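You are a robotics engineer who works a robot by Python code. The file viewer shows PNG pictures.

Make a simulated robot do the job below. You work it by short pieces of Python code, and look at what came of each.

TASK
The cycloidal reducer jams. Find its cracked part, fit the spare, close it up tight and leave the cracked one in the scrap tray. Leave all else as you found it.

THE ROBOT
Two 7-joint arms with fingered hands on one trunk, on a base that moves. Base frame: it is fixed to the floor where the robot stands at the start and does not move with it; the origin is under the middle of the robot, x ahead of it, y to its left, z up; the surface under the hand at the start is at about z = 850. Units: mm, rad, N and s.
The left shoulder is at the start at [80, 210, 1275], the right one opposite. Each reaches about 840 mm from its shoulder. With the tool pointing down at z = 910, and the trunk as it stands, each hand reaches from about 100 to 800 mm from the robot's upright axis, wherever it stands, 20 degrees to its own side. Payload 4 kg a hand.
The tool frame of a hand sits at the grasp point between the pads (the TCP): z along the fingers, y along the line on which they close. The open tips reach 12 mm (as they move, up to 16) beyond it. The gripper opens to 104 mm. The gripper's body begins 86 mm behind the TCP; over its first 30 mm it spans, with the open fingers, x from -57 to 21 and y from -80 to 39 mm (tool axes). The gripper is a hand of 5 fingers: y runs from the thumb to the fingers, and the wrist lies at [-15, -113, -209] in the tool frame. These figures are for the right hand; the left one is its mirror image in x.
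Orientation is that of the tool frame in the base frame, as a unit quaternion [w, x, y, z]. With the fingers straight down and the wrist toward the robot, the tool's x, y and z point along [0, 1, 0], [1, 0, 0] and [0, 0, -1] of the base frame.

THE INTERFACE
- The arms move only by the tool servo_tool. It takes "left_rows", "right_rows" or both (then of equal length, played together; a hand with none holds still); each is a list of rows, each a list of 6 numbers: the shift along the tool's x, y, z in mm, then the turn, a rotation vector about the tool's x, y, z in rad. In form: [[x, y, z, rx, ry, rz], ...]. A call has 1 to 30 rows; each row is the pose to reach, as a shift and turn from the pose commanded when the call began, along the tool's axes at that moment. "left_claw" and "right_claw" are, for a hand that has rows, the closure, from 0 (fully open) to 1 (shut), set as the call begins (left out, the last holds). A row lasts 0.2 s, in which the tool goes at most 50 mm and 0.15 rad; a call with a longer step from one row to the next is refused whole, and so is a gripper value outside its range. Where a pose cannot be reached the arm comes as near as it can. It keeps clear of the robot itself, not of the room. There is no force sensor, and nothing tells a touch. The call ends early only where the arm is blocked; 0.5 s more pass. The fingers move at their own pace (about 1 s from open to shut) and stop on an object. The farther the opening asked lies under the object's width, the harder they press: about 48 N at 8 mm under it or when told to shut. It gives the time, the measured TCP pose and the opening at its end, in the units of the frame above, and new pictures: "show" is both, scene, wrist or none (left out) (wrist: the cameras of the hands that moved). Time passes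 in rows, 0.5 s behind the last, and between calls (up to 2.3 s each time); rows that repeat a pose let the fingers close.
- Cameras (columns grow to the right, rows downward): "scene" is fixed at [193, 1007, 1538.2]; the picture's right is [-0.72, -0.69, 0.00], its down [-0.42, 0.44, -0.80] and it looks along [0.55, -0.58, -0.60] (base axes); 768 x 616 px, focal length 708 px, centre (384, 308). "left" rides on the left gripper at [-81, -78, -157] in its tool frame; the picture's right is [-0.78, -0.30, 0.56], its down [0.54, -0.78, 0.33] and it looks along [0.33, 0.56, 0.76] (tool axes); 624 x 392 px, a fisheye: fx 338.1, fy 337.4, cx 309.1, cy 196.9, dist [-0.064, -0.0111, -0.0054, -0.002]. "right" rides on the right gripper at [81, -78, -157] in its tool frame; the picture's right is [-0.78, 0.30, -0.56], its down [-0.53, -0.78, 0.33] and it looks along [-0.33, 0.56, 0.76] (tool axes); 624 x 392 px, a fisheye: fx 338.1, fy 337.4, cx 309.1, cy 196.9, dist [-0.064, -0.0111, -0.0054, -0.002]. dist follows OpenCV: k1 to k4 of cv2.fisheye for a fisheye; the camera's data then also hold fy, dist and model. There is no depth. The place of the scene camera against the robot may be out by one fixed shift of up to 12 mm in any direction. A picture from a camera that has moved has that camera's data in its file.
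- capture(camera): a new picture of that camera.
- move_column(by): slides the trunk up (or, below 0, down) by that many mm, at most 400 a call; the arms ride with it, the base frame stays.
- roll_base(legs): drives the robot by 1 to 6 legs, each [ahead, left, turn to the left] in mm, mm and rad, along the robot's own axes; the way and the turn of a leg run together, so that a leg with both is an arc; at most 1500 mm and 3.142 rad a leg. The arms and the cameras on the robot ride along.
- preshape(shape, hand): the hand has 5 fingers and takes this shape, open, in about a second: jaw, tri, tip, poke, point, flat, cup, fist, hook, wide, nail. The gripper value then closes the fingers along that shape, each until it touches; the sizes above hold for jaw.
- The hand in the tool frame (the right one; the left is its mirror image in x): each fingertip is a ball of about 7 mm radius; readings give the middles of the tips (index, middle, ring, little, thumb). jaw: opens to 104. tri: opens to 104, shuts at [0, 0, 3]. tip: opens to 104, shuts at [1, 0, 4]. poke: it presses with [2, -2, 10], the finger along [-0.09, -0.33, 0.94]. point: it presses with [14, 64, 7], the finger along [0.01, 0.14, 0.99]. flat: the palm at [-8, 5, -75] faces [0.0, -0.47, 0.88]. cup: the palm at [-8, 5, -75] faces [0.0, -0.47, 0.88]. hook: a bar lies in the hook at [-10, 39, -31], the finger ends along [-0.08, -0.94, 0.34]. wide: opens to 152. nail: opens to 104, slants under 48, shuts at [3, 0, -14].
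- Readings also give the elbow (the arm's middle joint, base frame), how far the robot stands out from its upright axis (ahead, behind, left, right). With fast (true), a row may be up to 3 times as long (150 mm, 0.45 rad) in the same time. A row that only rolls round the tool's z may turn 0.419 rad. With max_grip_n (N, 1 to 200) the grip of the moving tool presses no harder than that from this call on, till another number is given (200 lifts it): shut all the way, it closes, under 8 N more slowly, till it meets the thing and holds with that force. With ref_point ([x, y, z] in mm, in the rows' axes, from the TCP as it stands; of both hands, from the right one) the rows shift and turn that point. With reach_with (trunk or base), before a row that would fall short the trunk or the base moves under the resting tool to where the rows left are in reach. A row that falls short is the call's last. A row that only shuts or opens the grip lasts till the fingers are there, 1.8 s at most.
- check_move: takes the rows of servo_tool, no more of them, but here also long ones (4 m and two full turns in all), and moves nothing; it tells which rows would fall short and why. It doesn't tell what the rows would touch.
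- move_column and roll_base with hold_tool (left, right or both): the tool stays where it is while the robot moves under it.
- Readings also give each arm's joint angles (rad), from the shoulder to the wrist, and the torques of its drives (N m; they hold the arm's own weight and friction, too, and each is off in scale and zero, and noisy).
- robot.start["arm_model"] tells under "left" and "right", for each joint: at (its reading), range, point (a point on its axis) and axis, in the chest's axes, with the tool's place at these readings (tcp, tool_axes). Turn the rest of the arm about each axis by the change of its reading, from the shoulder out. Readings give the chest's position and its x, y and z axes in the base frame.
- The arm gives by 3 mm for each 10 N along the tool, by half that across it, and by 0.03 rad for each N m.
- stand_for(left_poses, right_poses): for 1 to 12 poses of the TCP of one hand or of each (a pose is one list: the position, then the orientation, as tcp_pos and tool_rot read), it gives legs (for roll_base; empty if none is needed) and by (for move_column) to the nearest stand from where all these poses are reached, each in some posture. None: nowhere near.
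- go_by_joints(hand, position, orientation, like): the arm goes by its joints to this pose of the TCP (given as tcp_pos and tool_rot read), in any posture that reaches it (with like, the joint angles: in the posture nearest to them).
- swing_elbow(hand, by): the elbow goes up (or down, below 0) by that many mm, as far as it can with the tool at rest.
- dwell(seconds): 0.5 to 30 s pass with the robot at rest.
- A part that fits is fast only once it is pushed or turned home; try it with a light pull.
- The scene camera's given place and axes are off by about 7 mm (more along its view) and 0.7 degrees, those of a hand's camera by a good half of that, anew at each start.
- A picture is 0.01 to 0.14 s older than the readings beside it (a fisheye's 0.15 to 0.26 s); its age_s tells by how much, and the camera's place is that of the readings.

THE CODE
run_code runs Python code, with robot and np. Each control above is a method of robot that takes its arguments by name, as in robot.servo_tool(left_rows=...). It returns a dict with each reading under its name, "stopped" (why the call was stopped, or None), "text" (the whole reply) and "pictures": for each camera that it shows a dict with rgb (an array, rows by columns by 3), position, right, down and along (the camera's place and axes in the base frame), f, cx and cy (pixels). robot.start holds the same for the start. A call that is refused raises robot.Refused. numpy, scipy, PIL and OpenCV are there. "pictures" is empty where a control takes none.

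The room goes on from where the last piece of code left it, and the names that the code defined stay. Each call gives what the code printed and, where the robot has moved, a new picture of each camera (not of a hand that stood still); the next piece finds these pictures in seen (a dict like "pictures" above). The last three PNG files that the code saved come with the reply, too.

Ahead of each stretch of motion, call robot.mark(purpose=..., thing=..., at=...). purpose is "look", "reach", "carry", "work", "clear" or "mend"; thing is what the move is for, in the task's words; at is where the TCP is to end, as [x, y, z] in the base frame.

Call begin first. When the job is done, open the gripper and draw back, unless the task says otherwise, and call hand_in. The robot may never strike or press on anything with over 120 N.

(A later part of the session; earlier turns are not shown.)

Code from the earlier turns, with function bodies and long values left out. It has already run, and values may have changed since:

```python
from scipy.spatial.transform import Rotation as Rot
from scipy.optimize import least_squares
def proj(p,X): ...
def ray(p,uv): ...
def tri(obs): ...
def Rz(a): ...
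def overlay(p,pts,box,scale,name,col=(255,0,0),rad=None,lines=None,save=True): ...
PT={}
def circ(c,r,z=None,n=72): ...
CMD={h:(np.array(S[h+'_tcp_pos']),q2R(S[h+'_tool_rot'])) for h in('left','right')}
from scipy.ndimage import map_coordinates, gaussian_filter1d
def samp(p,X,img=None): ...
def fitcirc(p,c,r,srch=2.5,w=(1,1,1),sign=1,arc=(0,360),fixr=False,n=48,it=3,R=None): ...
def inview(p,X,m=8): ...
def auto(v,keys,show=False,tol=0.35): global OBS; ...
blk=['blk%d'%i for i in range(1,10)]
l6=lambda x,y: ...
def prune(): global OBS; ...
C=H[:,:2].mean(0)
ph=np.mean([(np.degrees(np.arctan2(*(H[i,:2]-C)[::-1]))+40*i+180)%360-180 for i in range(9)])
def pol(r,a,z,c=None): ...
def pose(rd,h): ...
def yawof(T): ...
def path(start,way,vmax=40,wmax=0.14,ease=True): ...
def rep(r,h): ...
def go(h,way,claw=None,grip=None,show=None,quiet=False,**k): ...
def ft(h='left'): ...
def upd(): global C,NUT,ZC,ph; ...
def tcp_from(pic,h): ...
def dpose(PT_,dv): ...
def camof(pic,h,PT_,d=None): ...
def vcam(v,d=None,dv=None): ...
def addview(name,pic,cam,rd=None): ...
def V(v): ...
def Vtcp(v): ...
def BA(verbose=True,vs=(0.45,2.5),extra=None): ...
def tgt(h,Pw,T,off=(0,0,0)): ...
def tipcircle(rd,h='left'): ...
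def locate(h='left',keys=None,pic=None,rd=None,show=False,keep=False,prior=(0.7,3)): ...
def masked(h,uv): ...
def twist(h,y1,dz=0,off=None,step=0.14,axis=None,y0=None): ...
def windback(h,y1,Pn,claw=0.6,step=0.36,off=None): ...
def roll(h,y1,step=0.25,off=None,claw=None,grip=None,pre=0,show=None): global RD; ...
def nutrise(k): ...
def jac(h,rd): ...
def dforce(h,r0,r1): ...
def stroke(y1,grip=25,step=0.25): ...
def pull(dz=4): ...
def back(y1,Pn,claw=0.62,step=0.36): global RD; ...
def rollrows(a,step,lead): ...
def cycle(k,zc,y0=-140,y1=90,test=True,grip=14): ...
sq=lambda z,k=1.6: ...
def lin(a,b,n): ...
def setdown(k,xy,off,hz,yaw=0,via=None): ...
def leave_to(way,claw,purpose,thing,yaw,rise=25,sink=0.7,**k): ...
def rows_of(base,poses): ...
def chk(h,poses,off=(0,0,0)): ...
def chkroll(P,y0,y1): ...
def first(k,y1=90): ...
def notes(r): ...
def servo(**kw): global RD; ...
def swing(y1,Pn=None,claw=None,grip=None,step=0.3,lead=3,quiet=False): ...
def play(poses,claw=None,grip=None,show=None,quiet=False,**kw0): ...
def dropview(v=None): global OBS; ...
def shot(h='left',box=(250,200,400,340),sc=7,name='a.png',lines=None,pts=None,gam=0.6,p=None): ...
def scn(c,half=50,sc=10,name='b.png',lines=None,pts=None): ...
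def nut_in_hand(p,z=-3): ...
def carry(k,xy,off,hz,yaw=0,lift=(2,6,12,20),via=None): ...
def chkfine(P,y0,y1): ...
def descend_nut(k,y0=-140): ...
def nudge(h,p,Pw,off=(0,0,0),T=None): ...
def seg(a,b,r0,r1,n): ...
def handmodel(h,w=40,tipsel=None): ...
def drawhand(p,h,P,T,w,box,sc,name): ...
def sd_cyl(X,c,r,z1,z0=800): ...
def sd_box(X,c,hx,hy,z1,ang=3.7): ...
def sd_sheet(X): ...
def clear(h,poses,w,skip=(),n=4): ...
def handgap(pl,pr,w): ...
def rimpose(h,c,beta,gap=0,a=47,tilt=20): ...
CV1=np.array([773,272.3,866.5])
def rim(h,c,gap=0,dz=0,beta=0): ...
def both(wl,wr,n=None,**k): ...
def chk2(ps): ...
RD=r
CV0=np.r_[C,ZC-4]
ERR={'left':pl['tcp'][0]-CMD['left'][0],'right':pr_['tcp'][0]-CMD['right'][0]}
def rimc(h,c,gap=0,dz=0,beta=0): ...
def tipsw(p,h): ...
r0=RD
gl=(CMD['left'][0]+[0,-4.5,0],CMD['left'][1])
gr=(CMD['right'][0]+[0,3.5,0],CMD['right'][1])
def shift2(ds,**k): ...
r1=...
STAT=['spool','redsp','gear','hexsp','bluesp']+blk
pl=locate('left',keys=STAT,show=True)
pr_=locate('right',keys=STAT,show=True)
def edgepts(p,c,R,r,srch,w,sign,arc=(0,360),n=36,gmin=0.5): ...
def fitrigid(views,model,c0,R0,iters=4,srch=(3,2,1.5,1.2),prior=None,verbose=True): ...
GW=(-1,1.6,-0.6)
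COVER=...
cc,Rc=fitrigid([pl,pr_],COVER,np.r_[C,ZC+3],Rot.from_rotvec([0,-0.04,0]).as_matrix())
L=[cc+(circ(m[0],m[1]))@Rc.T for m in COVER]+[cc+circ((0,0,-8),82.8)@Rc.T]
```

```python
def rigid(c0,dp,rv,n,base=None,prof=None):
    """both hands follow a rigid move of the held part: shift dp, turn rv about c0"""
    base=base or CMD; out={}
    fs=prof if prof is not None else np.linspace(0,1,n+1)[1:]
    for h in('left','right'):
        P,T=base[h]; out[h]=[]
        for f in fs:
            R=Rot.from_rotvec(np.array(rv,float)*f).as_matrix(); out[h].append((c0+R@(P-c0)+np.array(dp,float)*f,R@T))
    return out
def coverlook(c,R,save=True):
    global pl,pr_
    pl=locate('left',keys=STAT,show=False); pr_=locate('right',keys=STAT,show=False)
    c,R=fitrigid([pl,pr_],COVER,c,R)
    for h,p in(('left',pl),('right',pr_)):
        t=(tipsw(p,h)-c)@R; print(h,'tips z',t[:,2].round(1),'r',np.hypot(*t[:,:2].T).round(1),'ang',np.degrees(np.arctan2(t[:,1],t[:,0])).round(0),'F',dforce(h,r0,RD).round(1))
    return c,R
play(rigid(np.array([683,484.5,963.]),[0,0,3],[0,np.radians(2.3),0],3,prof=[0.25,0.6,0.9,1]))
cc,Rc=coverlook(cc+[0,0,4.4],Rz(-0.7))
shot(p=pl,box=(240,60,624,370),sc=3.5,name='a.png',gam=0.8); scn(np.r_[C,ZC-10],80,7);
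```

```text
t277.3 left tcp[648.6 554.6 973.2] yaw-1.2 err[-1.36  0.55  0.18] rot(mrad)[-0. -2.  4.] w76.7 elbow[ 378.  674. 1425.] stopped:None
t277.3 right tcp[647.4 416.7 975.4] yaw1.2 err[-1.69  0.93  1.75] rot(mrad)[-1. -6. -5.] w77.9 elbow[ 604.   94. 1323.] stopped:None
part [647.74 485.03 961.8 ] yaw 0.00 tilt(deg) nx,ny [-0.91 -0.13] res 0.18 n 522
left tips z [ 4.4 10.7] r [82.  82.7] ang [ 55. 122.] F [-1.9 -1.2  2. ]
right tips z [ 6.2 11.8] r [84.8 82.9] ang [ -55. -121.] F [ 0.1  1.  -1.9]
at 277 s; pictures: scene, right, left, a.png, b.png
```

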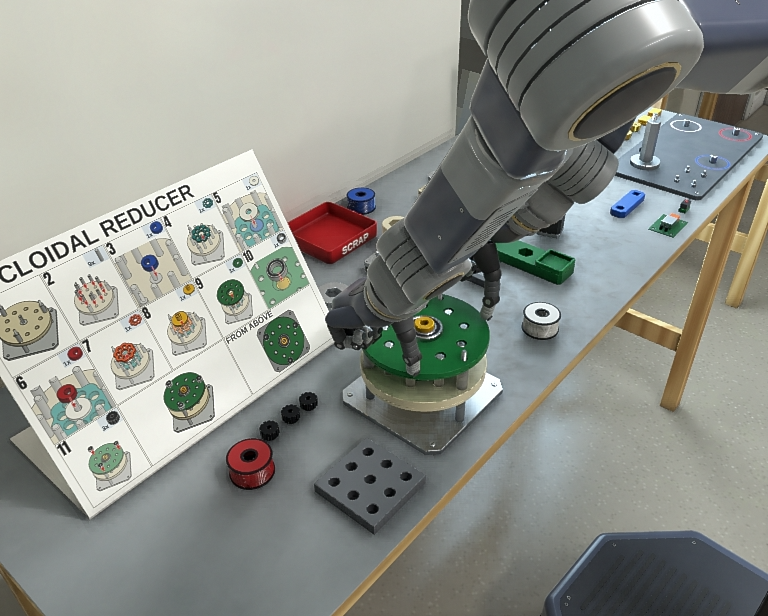

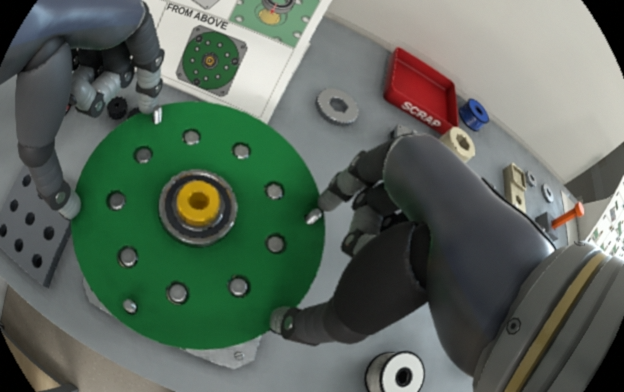

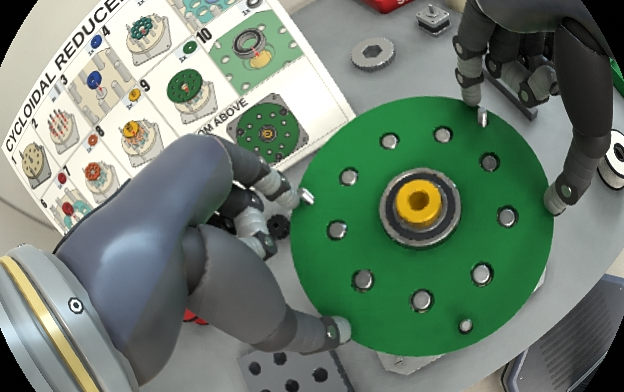

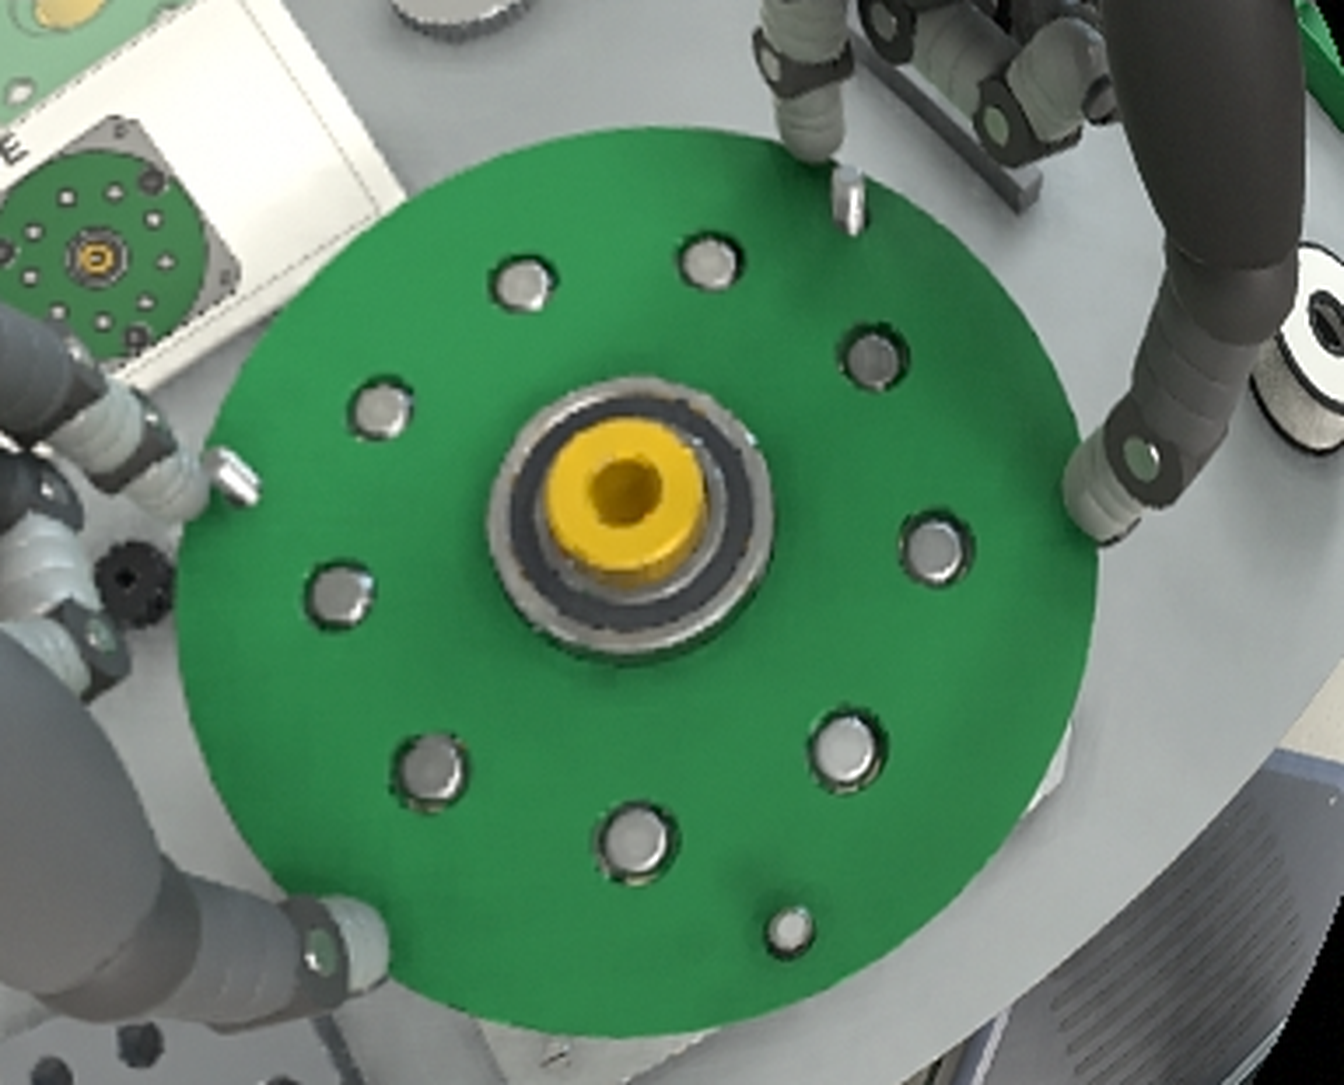

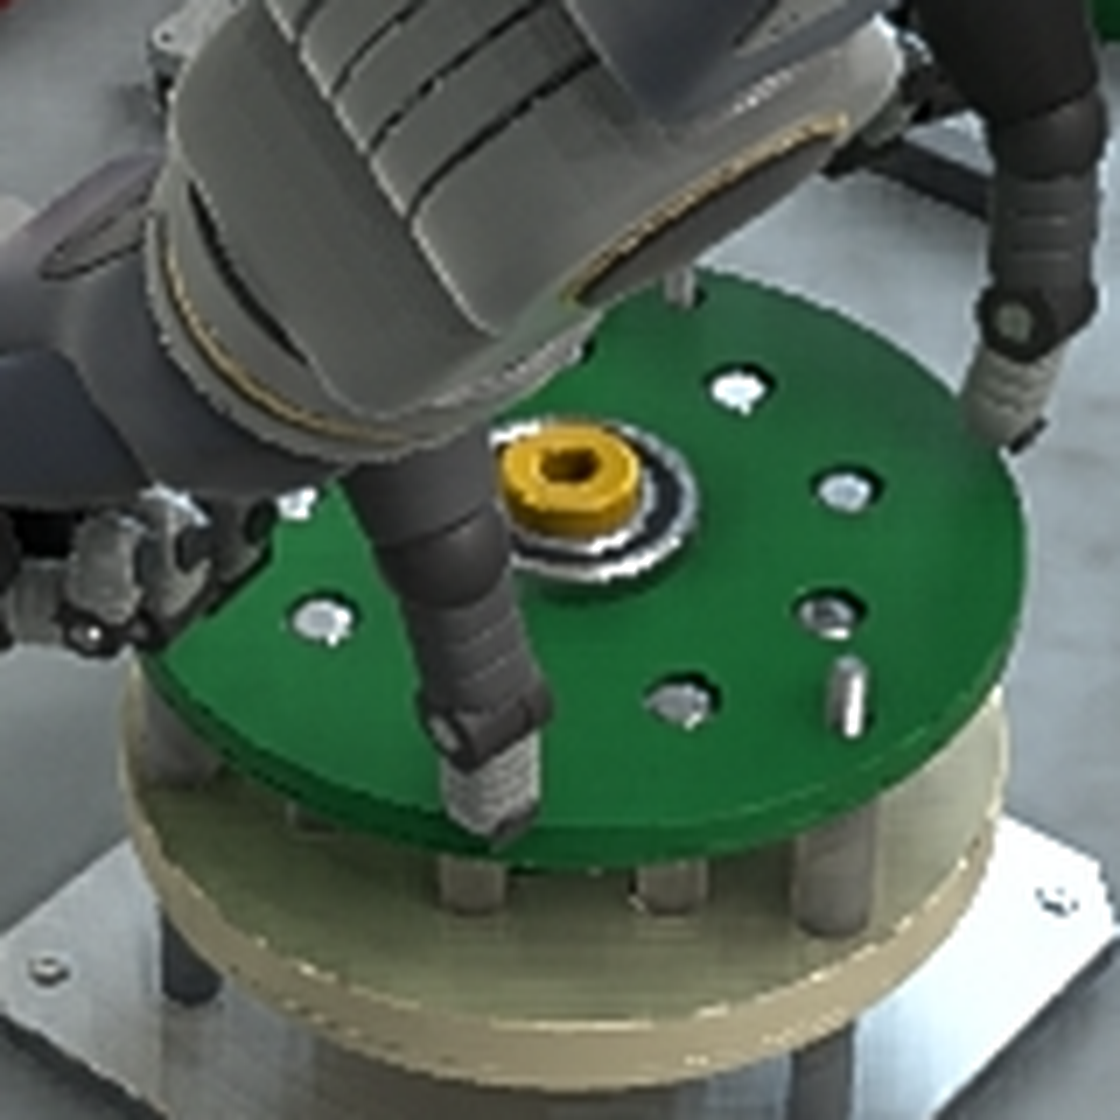

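```python
robot.mark(purpose='mend',thing='take the cover anew, under its rim',at=list(rim('left',CV0,0,-6.5)[0]))
ERR={'left':np.array([-1.0,-0.2,0.9]),'right':np.array([-0.5,0.3,1.6])}
def two(fn,**k): return play({h:fn(h) for h in('left','right')},**k)
def seqrim(h,items): return [rimc(h,CV0,g,dz) for g,dz in items]
two(lambda h:[(0.5*(CMD[h][0]+rimc(h,CV0,3,13)[0]),CMD[h][1])]+seqrim(h,[(3,13),(5,6),(5,-2),(4,-6.5),(1,-6.5)]),claw=0.29,grip=5)
r0=RD
two(lambda h:seqrim(h,[(-2,-6.5),(-5,-6.5),(-7.5,-6.5),(-8.5,-6.5)])); ft('left'); ft('right')
cc,Rc=coverlook(np.r_[C,ZC],np.eye(3))
shot(p=pl,box=(240,60,624,370),sc=3.5,name='a.png',gam=0.8); scn(np.r_[C,ZC-10],80,7);
```

```text
t279.1 left tcp[649.4 566.5 954.4] yaw-1.4 err[0.15 0.39 0.85] rot(mrad)[-1. -2.  2.] w75.8 elbow[ 358.  683. 1391.] stopped:None
t279.1 right tcp[648.4 403.5 954. ] yaw1.5 err[-0.35  1.03  1.21] rot(mrad)[ 4.  1. -0.] w76.6 elbow[ 604.   86. 1308.] stopped:None
t280.4 left tcp[648.  559.8 952.8] yaw-0.9 err[-1.25  3.19 -0.75] rot(mrad)[ 5.  1. 10.] w74.5 elbow[ 358.  677. 1393.] stopped:None
t280.4 right tcp[648.9 410.7 954.3] yaw1.2 err[ 0.15 -1.27  1.51] rot(mrad)[-3.  0. -5.] w75.4 elbow[ 600.   91. 1309.] stopped:None
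[[0.3, 43.8, 4.0], [7.7, -3.8, -46.9], [25.5, -6.7, -56.5], [35.9, -7.4, -62.3], [1.4, -46.5, 3.4]] q [1.471, 1.557, -2.478, 1.669, 0.049, -0.024, 1.679] tau [-1.51, 13.48, 2.96, 4.12, 0.16, 1.25, 0.14]
[[-0.7, 44.6, 4.1], [-8.4, -4.2, -47.4], [-24.8, -7.6, -56.1], [-37.2, -8.5, -61.5], [-1.6, -44.8, 2.4]] q [-0.534, 1.297, -2.042, 1.129, 0.719, -1.084, 2.206] tau [-1.16, 15.22, 4.15, 0.56, -1.47, 0.7, 0.14]
part [647.8  484.93 962.17] yaw 0.07 tilt(deg) nx,ny [0.  0.1] res 0.09 n 524
left tips z [-12.4 -12.1] r [85.4 88.9] ang [ 59. 121.] F [ 3.1 -6.2 -5.2]
right tips z [-12.5 -10.9] r [86.2 88. ] ang [ -58. -120.] F [ 0.7  6.  -0.5]
at 280 s; pictures: scene, right, left, a.png, b.png
```

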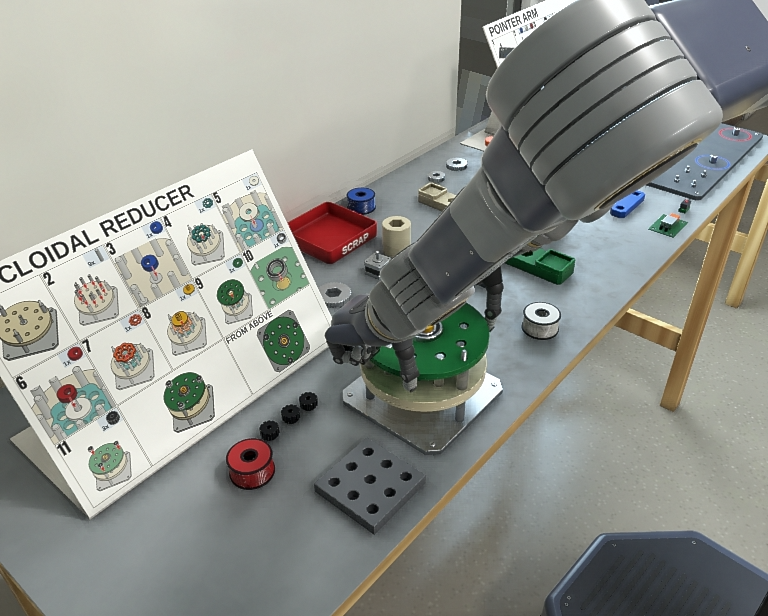

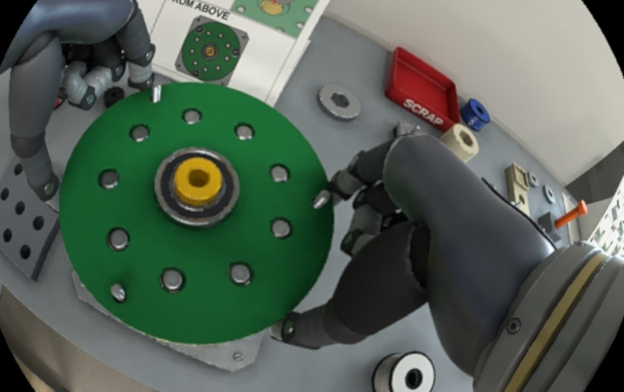

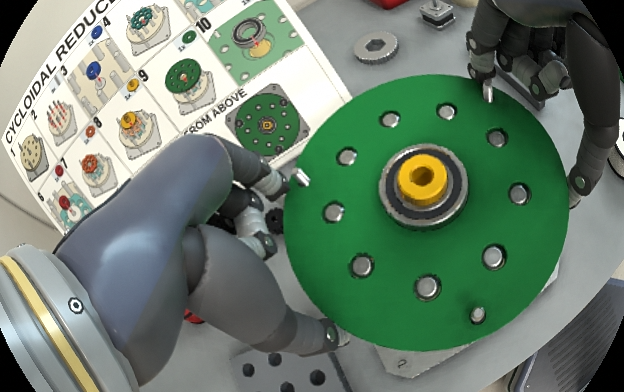

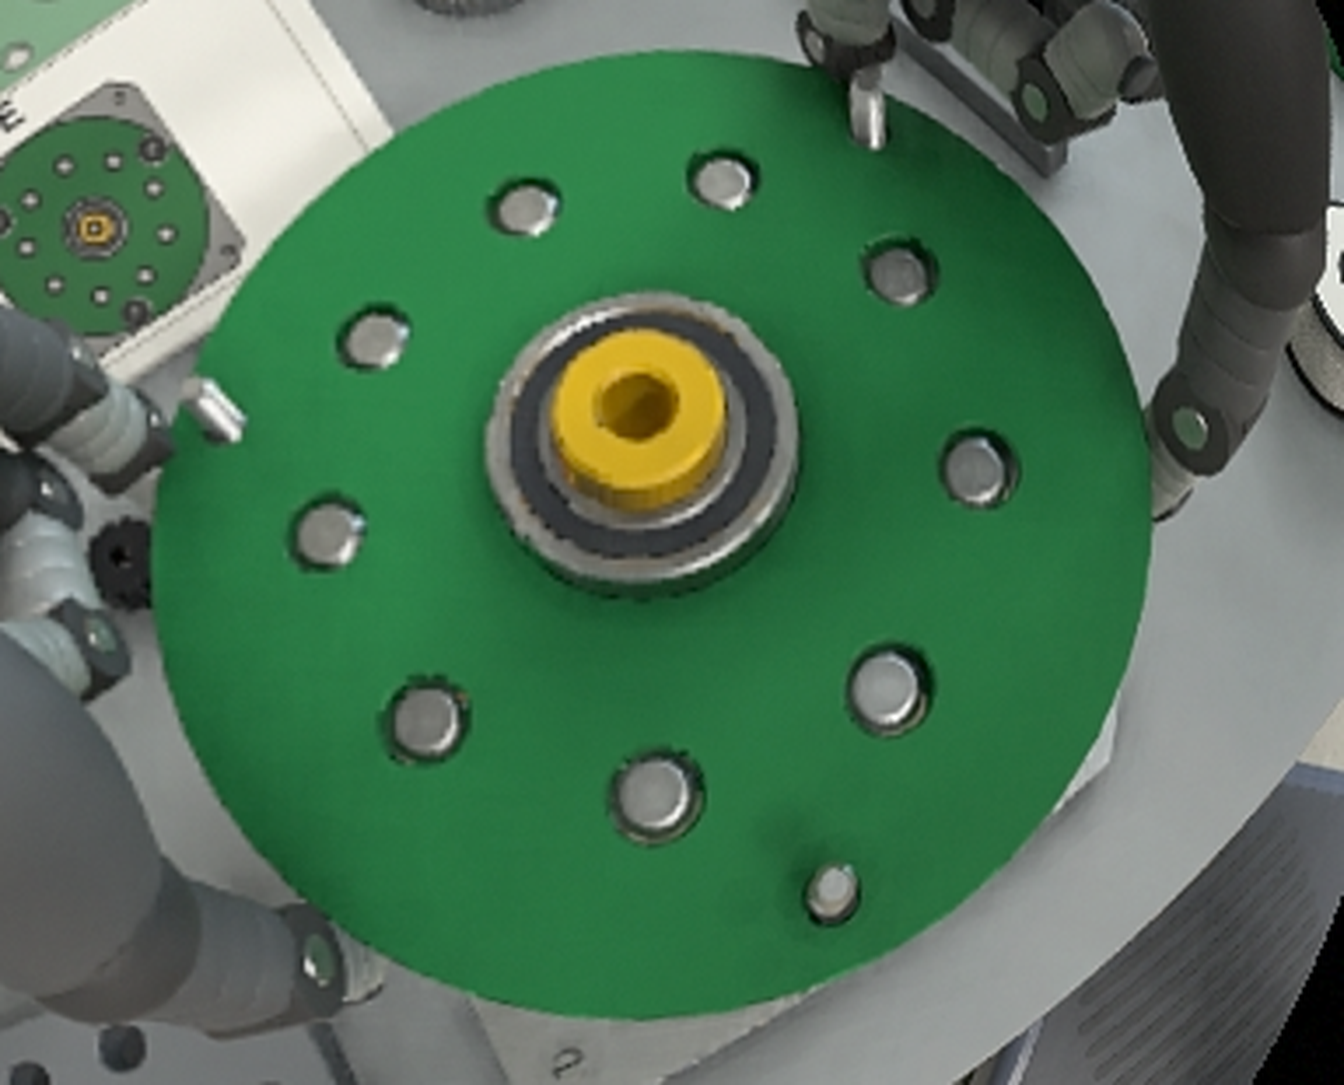

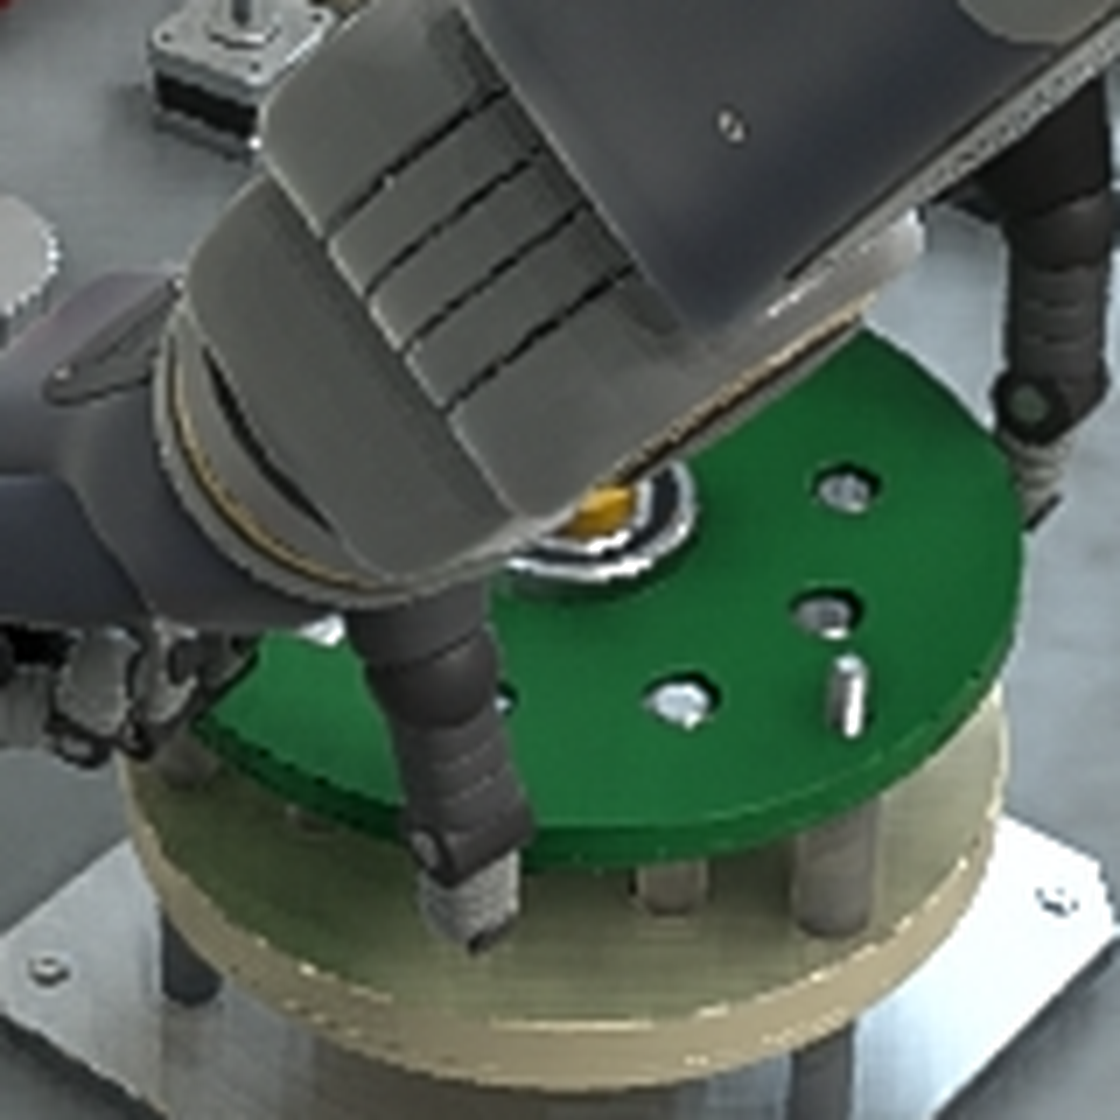

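```python
robot.mark(purpose='carry',thing='cover to the rest bars',at=list(rim('left',CV1+[8,0,0],0,-6.5)[0]))
two(lambda h:seqrim(h,[(-10,-6.3),(-10,-5),(-10,-2.5),(-10,0),(-10,1.5)])); ft('left'); ft('right')
cc,Rc=coverlook(np.r_[C,ZC+6.5],np.eye(3))
shot(p=pl,box=(240,60,624,370),sc=3.5,name='a.png',gam=0.8); scn(np.r_[C,ZC-10],80,7);
```

```text
t281.9 left tcp[648.1 558.4 961.3] yaw-1.2 err[-1.15  3.29 -0.25] rot(mrad)[ 6. -3.  5.] w74.6 elbow[ 357.  680. 1400.] stopped:None
t281.9 right tcp[649.1 411.7 960.8] yaw1.3 err[ 0.35 -1.77  0.01] rot(mrad)[-3.  0. -3.] w72.8 elbow[ 602.   94. 1311.] stopped:None
[[0.0, 44.4, 5.3], [7.7, -3.8, -46.9], [25.1, -7.1, -55.2], [35.9, -7.4, -62.3], [0.9, -45.8, 3.3]] q [1.471, 1.581, -2.477, 1.693, 0.058, -0.028, 1.682] tau [-1.62, 14.58, 2.8, 4.28, 0.34, 1.39, 0.29]
[[0.3, 43.5, 3.6], [-8.4, -4.2, -47.4], [-24.8, -7.6, -56.1], [-37.2, -8.5, -61.5], [-0.2, -45.4, 2.4]] q [-0.531, 1.309, -2.032, 1.14, 0.726, -1.096, 2.192] tau [-1.5, 15.28, 4.96, 0.83, -1.48, 0.84, 0.17]
part [647.98 484.67 968.9 ] yaw 0.30 tilt(deg) nx,ny [-0.24 -0.25] res 0.12 n 515
left tips z [-13.4 -11.4] r [83.5 87.4] ang [ 58. 122.] F [ 1.2 -6.  -2.3]
right tips z [-11.2  -9.9] r [84.3 86.2] ang [ -58. -121.] F [-0.3  6.2  0.9]
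at 282 s; pictures: scene, right, left, a.png, b.png
```

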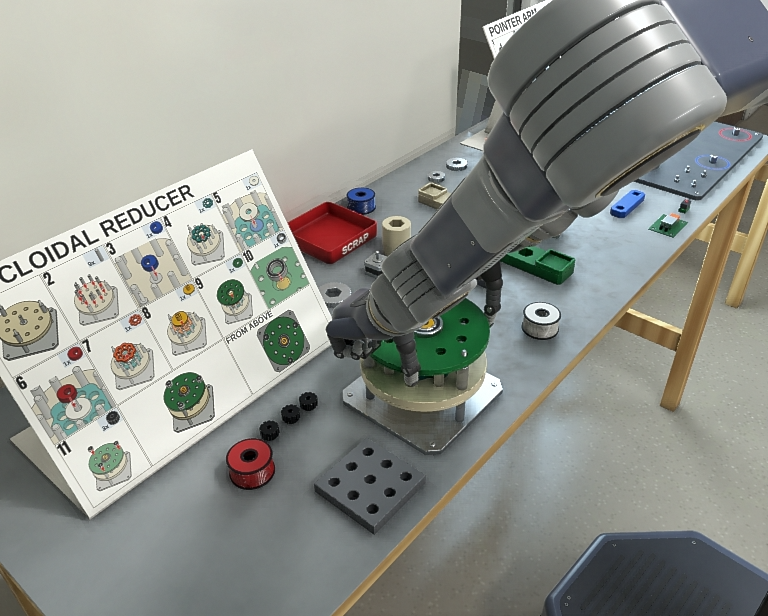

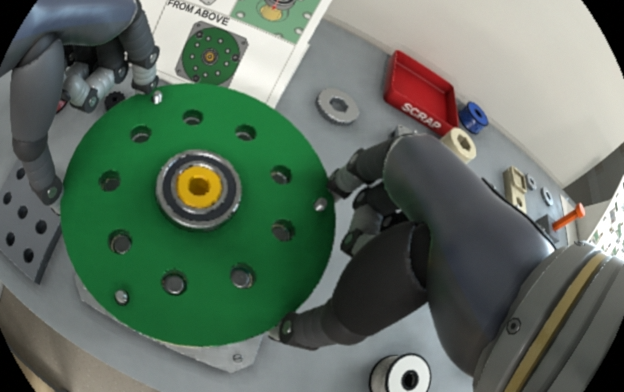

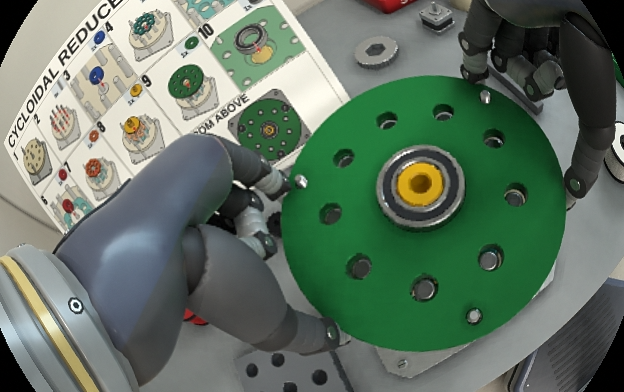

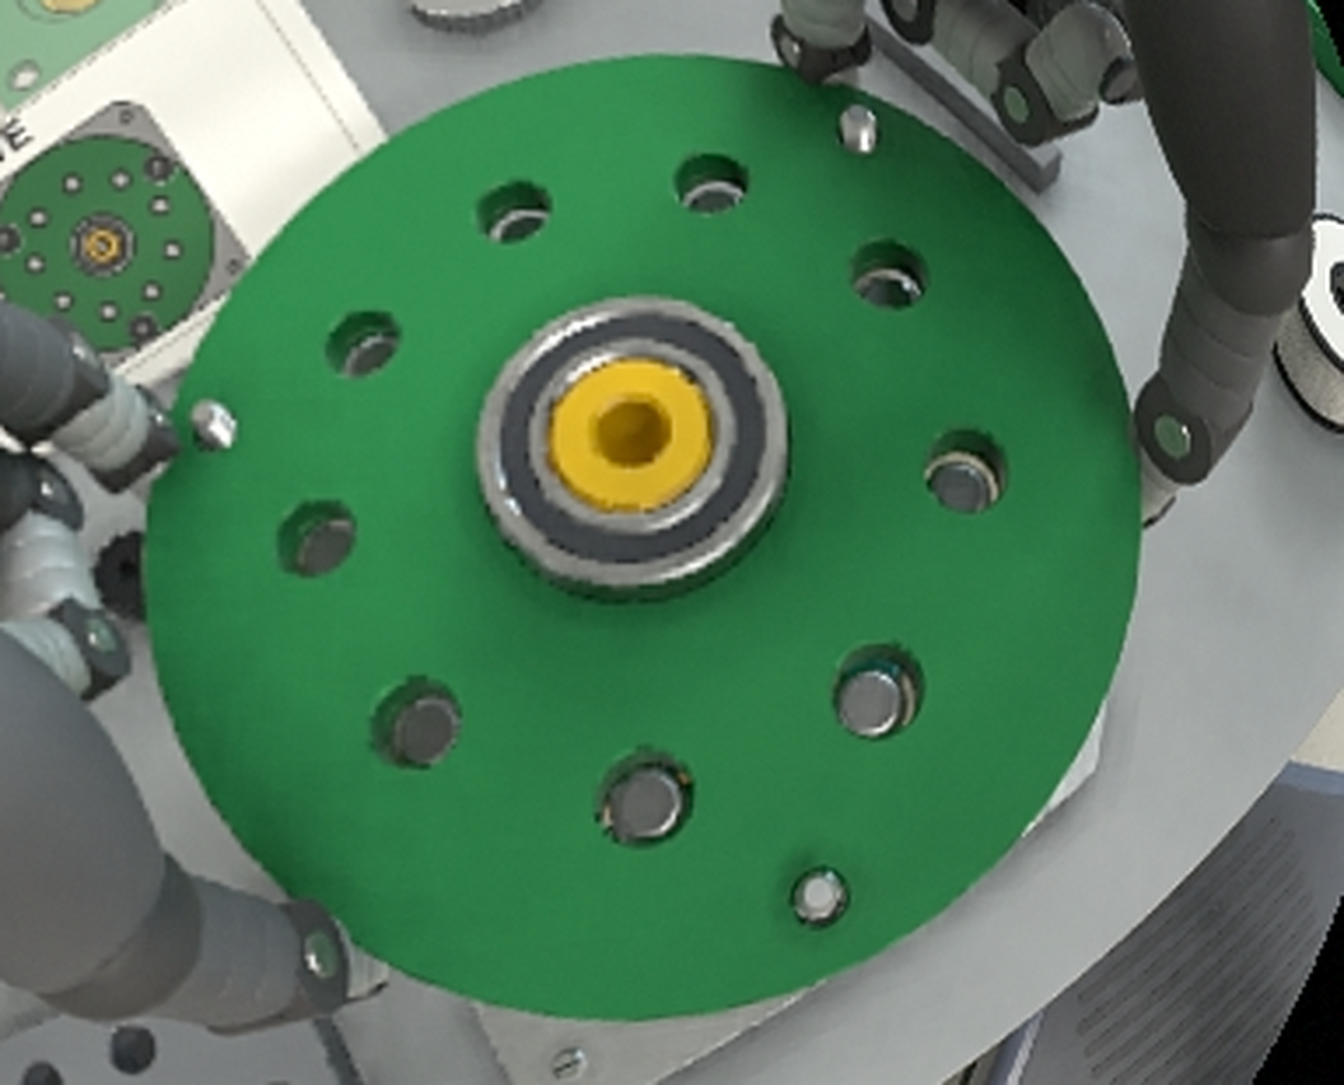

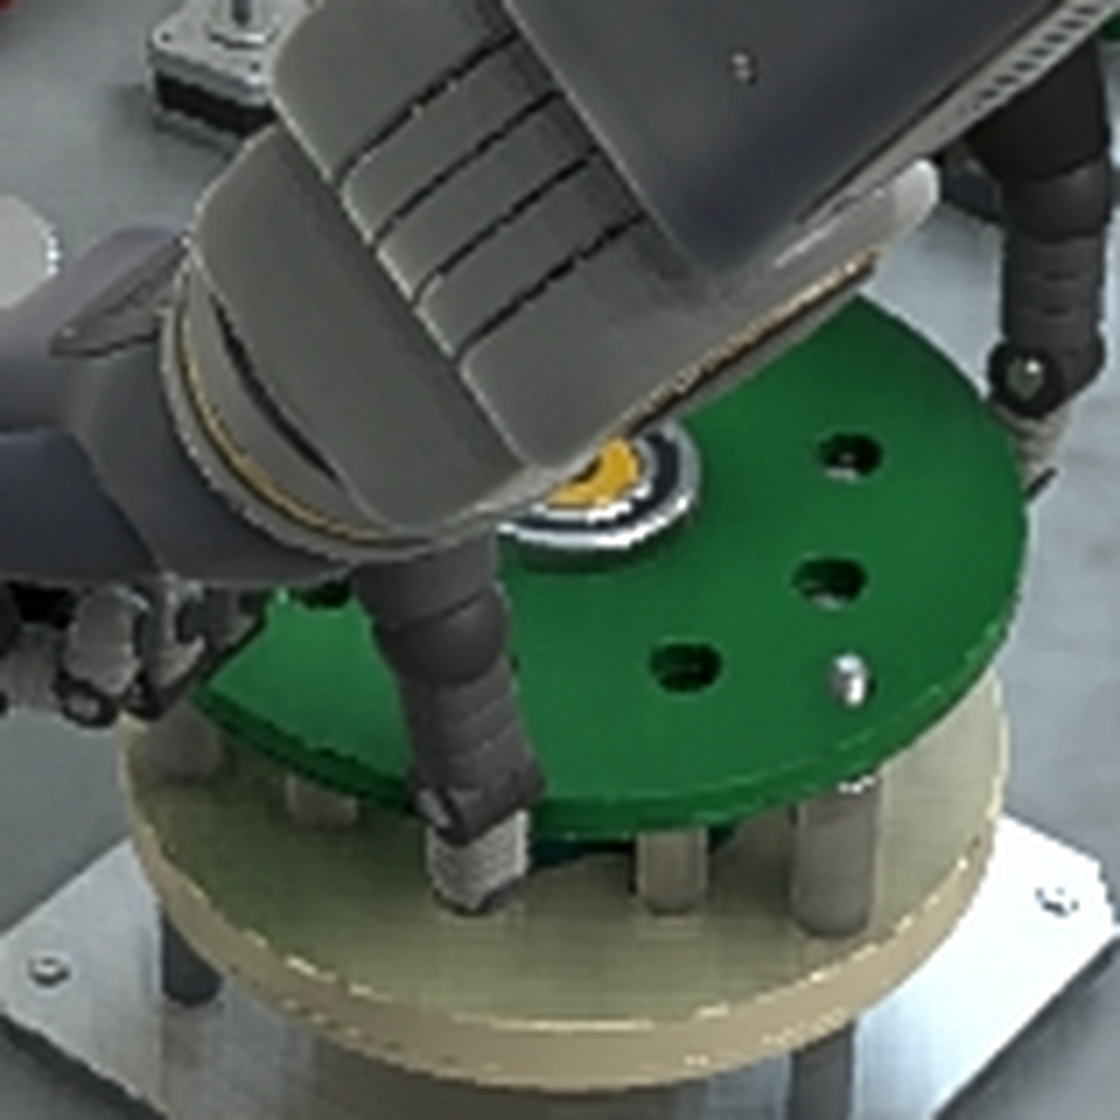

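```python
two(lambda h:seqrim(h,[(-10,z) for z in(3,6,10,14,18,23,30,38,43)])); ft('left'); ft('right')
cc,Rc=coverlook(np.r_[C,ZC+48],np.eye(3))
scn(np.r_[C,ZC-10],80,7);
```

```text
t284.1 left tcp[ 648.5  558.4 1002.4] yaw-1.2 err[-0.75  3.29 -0.65] rot(mrad)[ 6. -3.  5.] w73.5 elbow[ 356.  673. 1441.] stopped:None
t284.1 right tcp[ 648.5  411.2 1002.2] yaw1.4 err[-0.25 -2.27 -0.09] rot(mrad)[-2.  1. -2.] w71.2 elbow[ 612.   88. 1335.] stopped:None
[[0.0, 44.4, 5.3], [7.7, -3.8, -46.9], [25.1, -7.1, -55.2], [35.9, -7.4, -62.3], [-0.5, -45.4, 2.7]] q [1.468, 1.737, -2.463, 1.791, 0.119, -0.005, 1.721] tau [-1.88, 13.81, 3.19, 3.47, 0.36, 1.45, 0.35]
[[0.9, 44.5, 3.3], [-8.4, -4.2, -47.4], [-24.8, -7.6, -56.1], [-37.2, -8.5, -61.5], [0.0, -45.6, 3.0]] q [-0.496, 1.398, -1.995, 1.241, 0.784, -1.161, 2.162] tau [-0.95, 15.4, 4.94, -0.12, -1.38, 0.74, 0.14]
part [ 647.34  484.87 1008.96] yaw 0.74 tilt(deg) nx,ny [ 0.05 -0.05] res 0.19 n 490
left tips z [-12.7 -10. ] r [84.2 86. ] ang [ 57. 121.] F [ 3.6 -6.6 -5.2]
right tips z [-12.3 -12.2] r [84.4 86.3] ang [ -58. -122.] F [0.8 6.1 0.1]
at 284 s; pictures: scene, right, left, b.png
```

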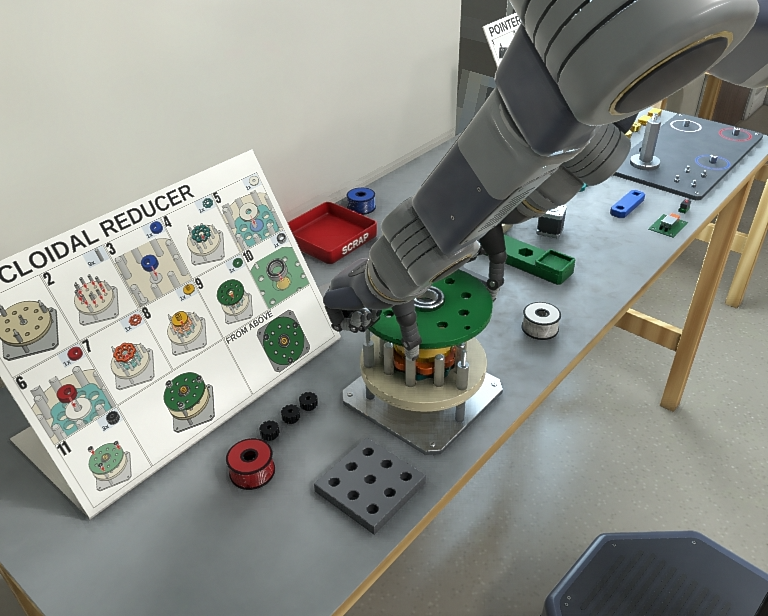

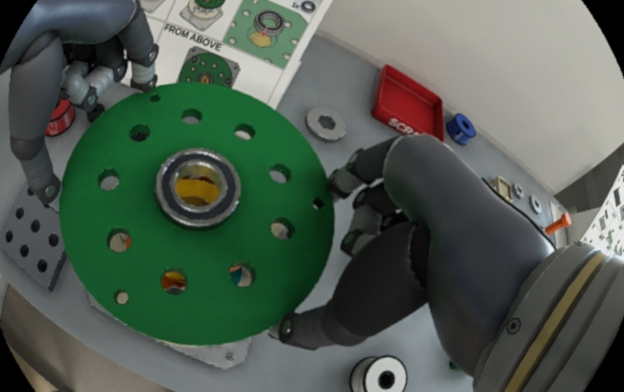

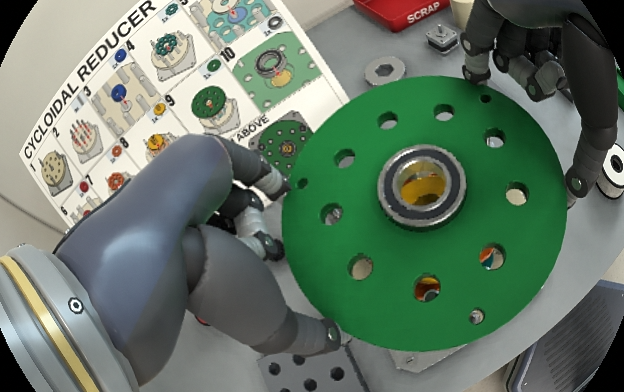

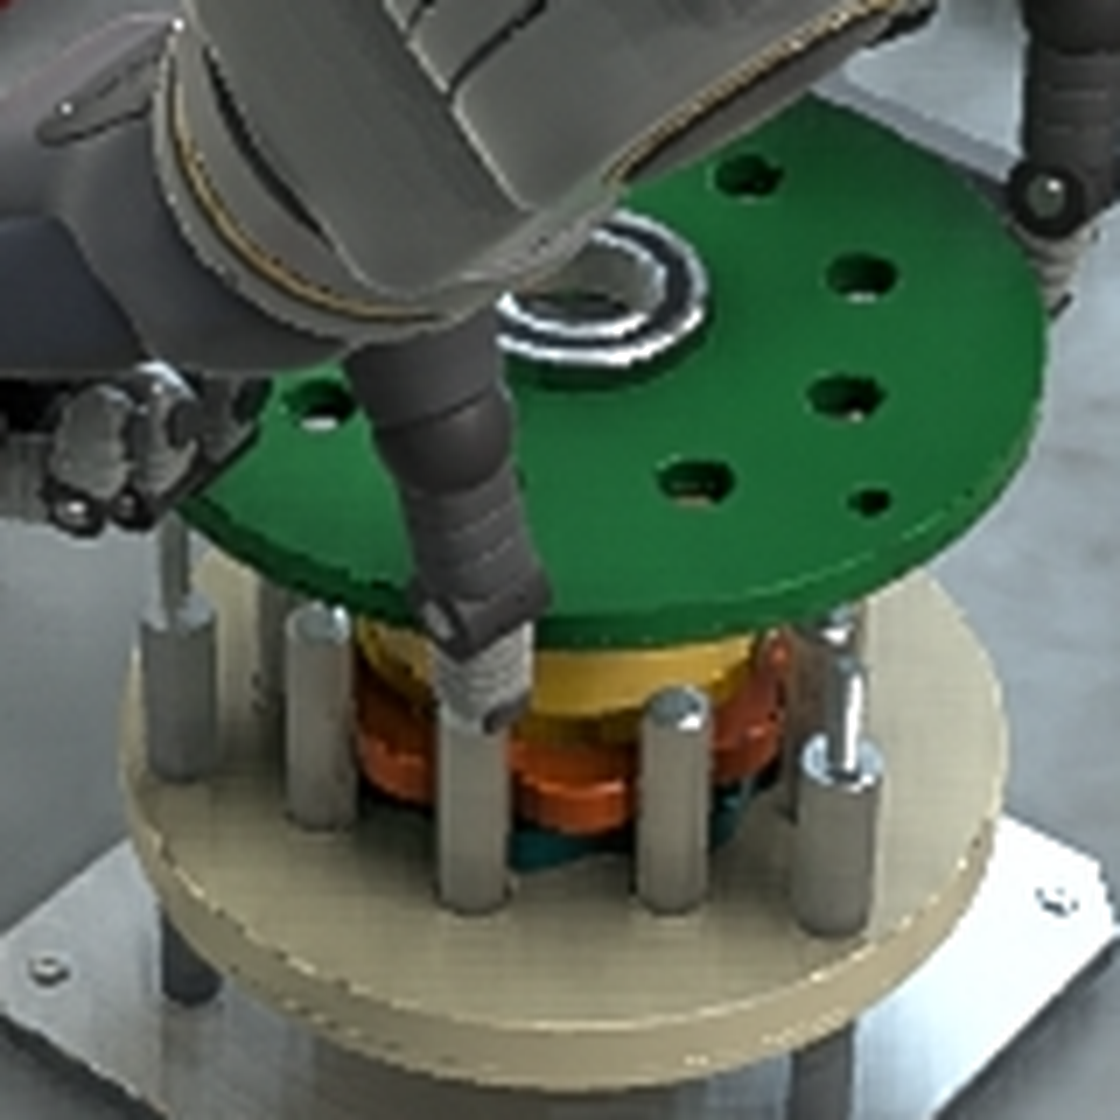

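```python
def carry2(way,vmax=20):
    """shift both hands alike along the waypoints (shifts from here)"""
    ps=path((np.zeros(3),np.eye(3)),[(np.array(w,float),np.eye(3)) for w in way],vmax=vmax)
    return {h:[(CMD[h][0]+q[0],CMD[h][1]) for q in ps] for h in('left','right')}
CVP=np.array([781,272.3,870.5])  # cover top when it lies on the bars
d=CVP-cc
ps=carry2([[d[0]*0.85,d[1]*0.85,0],[d[0]*0.97,d[1]*0.97,-18],[d[0],d[1],-45],[d[0],d[1],d[2]+22],[d[0],d[1],d[2]+14]])
print(len(ps['left']),chk2(ps),clear('left',ps['left'],74),clear('right',ps['right'],74))
play(ps); ft('left'); ft('right')
cc,Rc=coverlook(CVP+[0,0,14],Rc)
scn(CVP,90,6,lines=[cc+circ((0,0,0),82.8)@Rc.T]);
```

```text
19 every row is in reach [('bar1', (11.9, [-1.0, 44.0, 4.0])), ('table', (15.6, [0.0, -45.0, 3.0])), ('postA', (18.4, [0.0, -45.0, 3.0])), ('postB', (19.2, [-1.0, 44.0, 4.0]))] [('bar2', (13.4, [-0.0, -45.0, 3.0])), ('table', (14.9, [-0.0, -45.0, 3.0])), ('postA', (25.2, [1.0, 44.0, 4.0])), ('green', (25.4, [-42.0, 8.0, -40.0]))]
t288.3 left tcp[780.8 345.3 877. ] yaw-1.2 err[-2.1   2.76 -1.59] rot(mrad)[ 6. -3.  5.] w72.3 elbow[ 538.  581. 1283.] stopped:None
t288.3 right tcp[782.2 196.7 878. ] yaw1.4 err[-0.2  -4.19  0.17] rot(mrad)[-2.  1. -2.] w74.7 elbow[ 617.  -91. 1273.] stopped:None
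[[0.0, 44.4, 5.3], [7.7, -3.8, -46.9], [25.1, -7.1, -55.2], [35.9, -7.4, -62.3], [-0.5, -45.4, 2.7]] q [0.74, 1.203, -2.297, 1.367, 0.251, -0.463, 1.766] tau [-1.66, 14.36, 3.82, 3.95, -0.41, 1.29, 0.2]
[[0.9, 44.5, 3.3], [-8.4, -4.2, -47.4], [-24.8, -7.6, -56.1], [-37.2, -8.5, -61.5], [0.0, -45.6, 3.0]] q [0.131, 1.175, -2.211, 1.189, 0.391, -0.672, 2.056] tau [-2.55, 11.79, 4.63, 2.11, -0.81, 0.76, 0.23]
part [781.26 271.44 885.86] yaw 0.61 tilt(deg) nx,ny [-0.04 -0.6 ] res 0.13 n 527
left tips z [-14.  -11.8] r [84.3 86.5] ang [ 58. 121.] F [ 1.7 -5.9 -1.5]
right tips z [-9.9 -9.6] r [84.6 86.8] ang [ -58. -122.] F [-0.5  6.  -2. ]
at 288 s; pictures: scene, right, left, b.png
```

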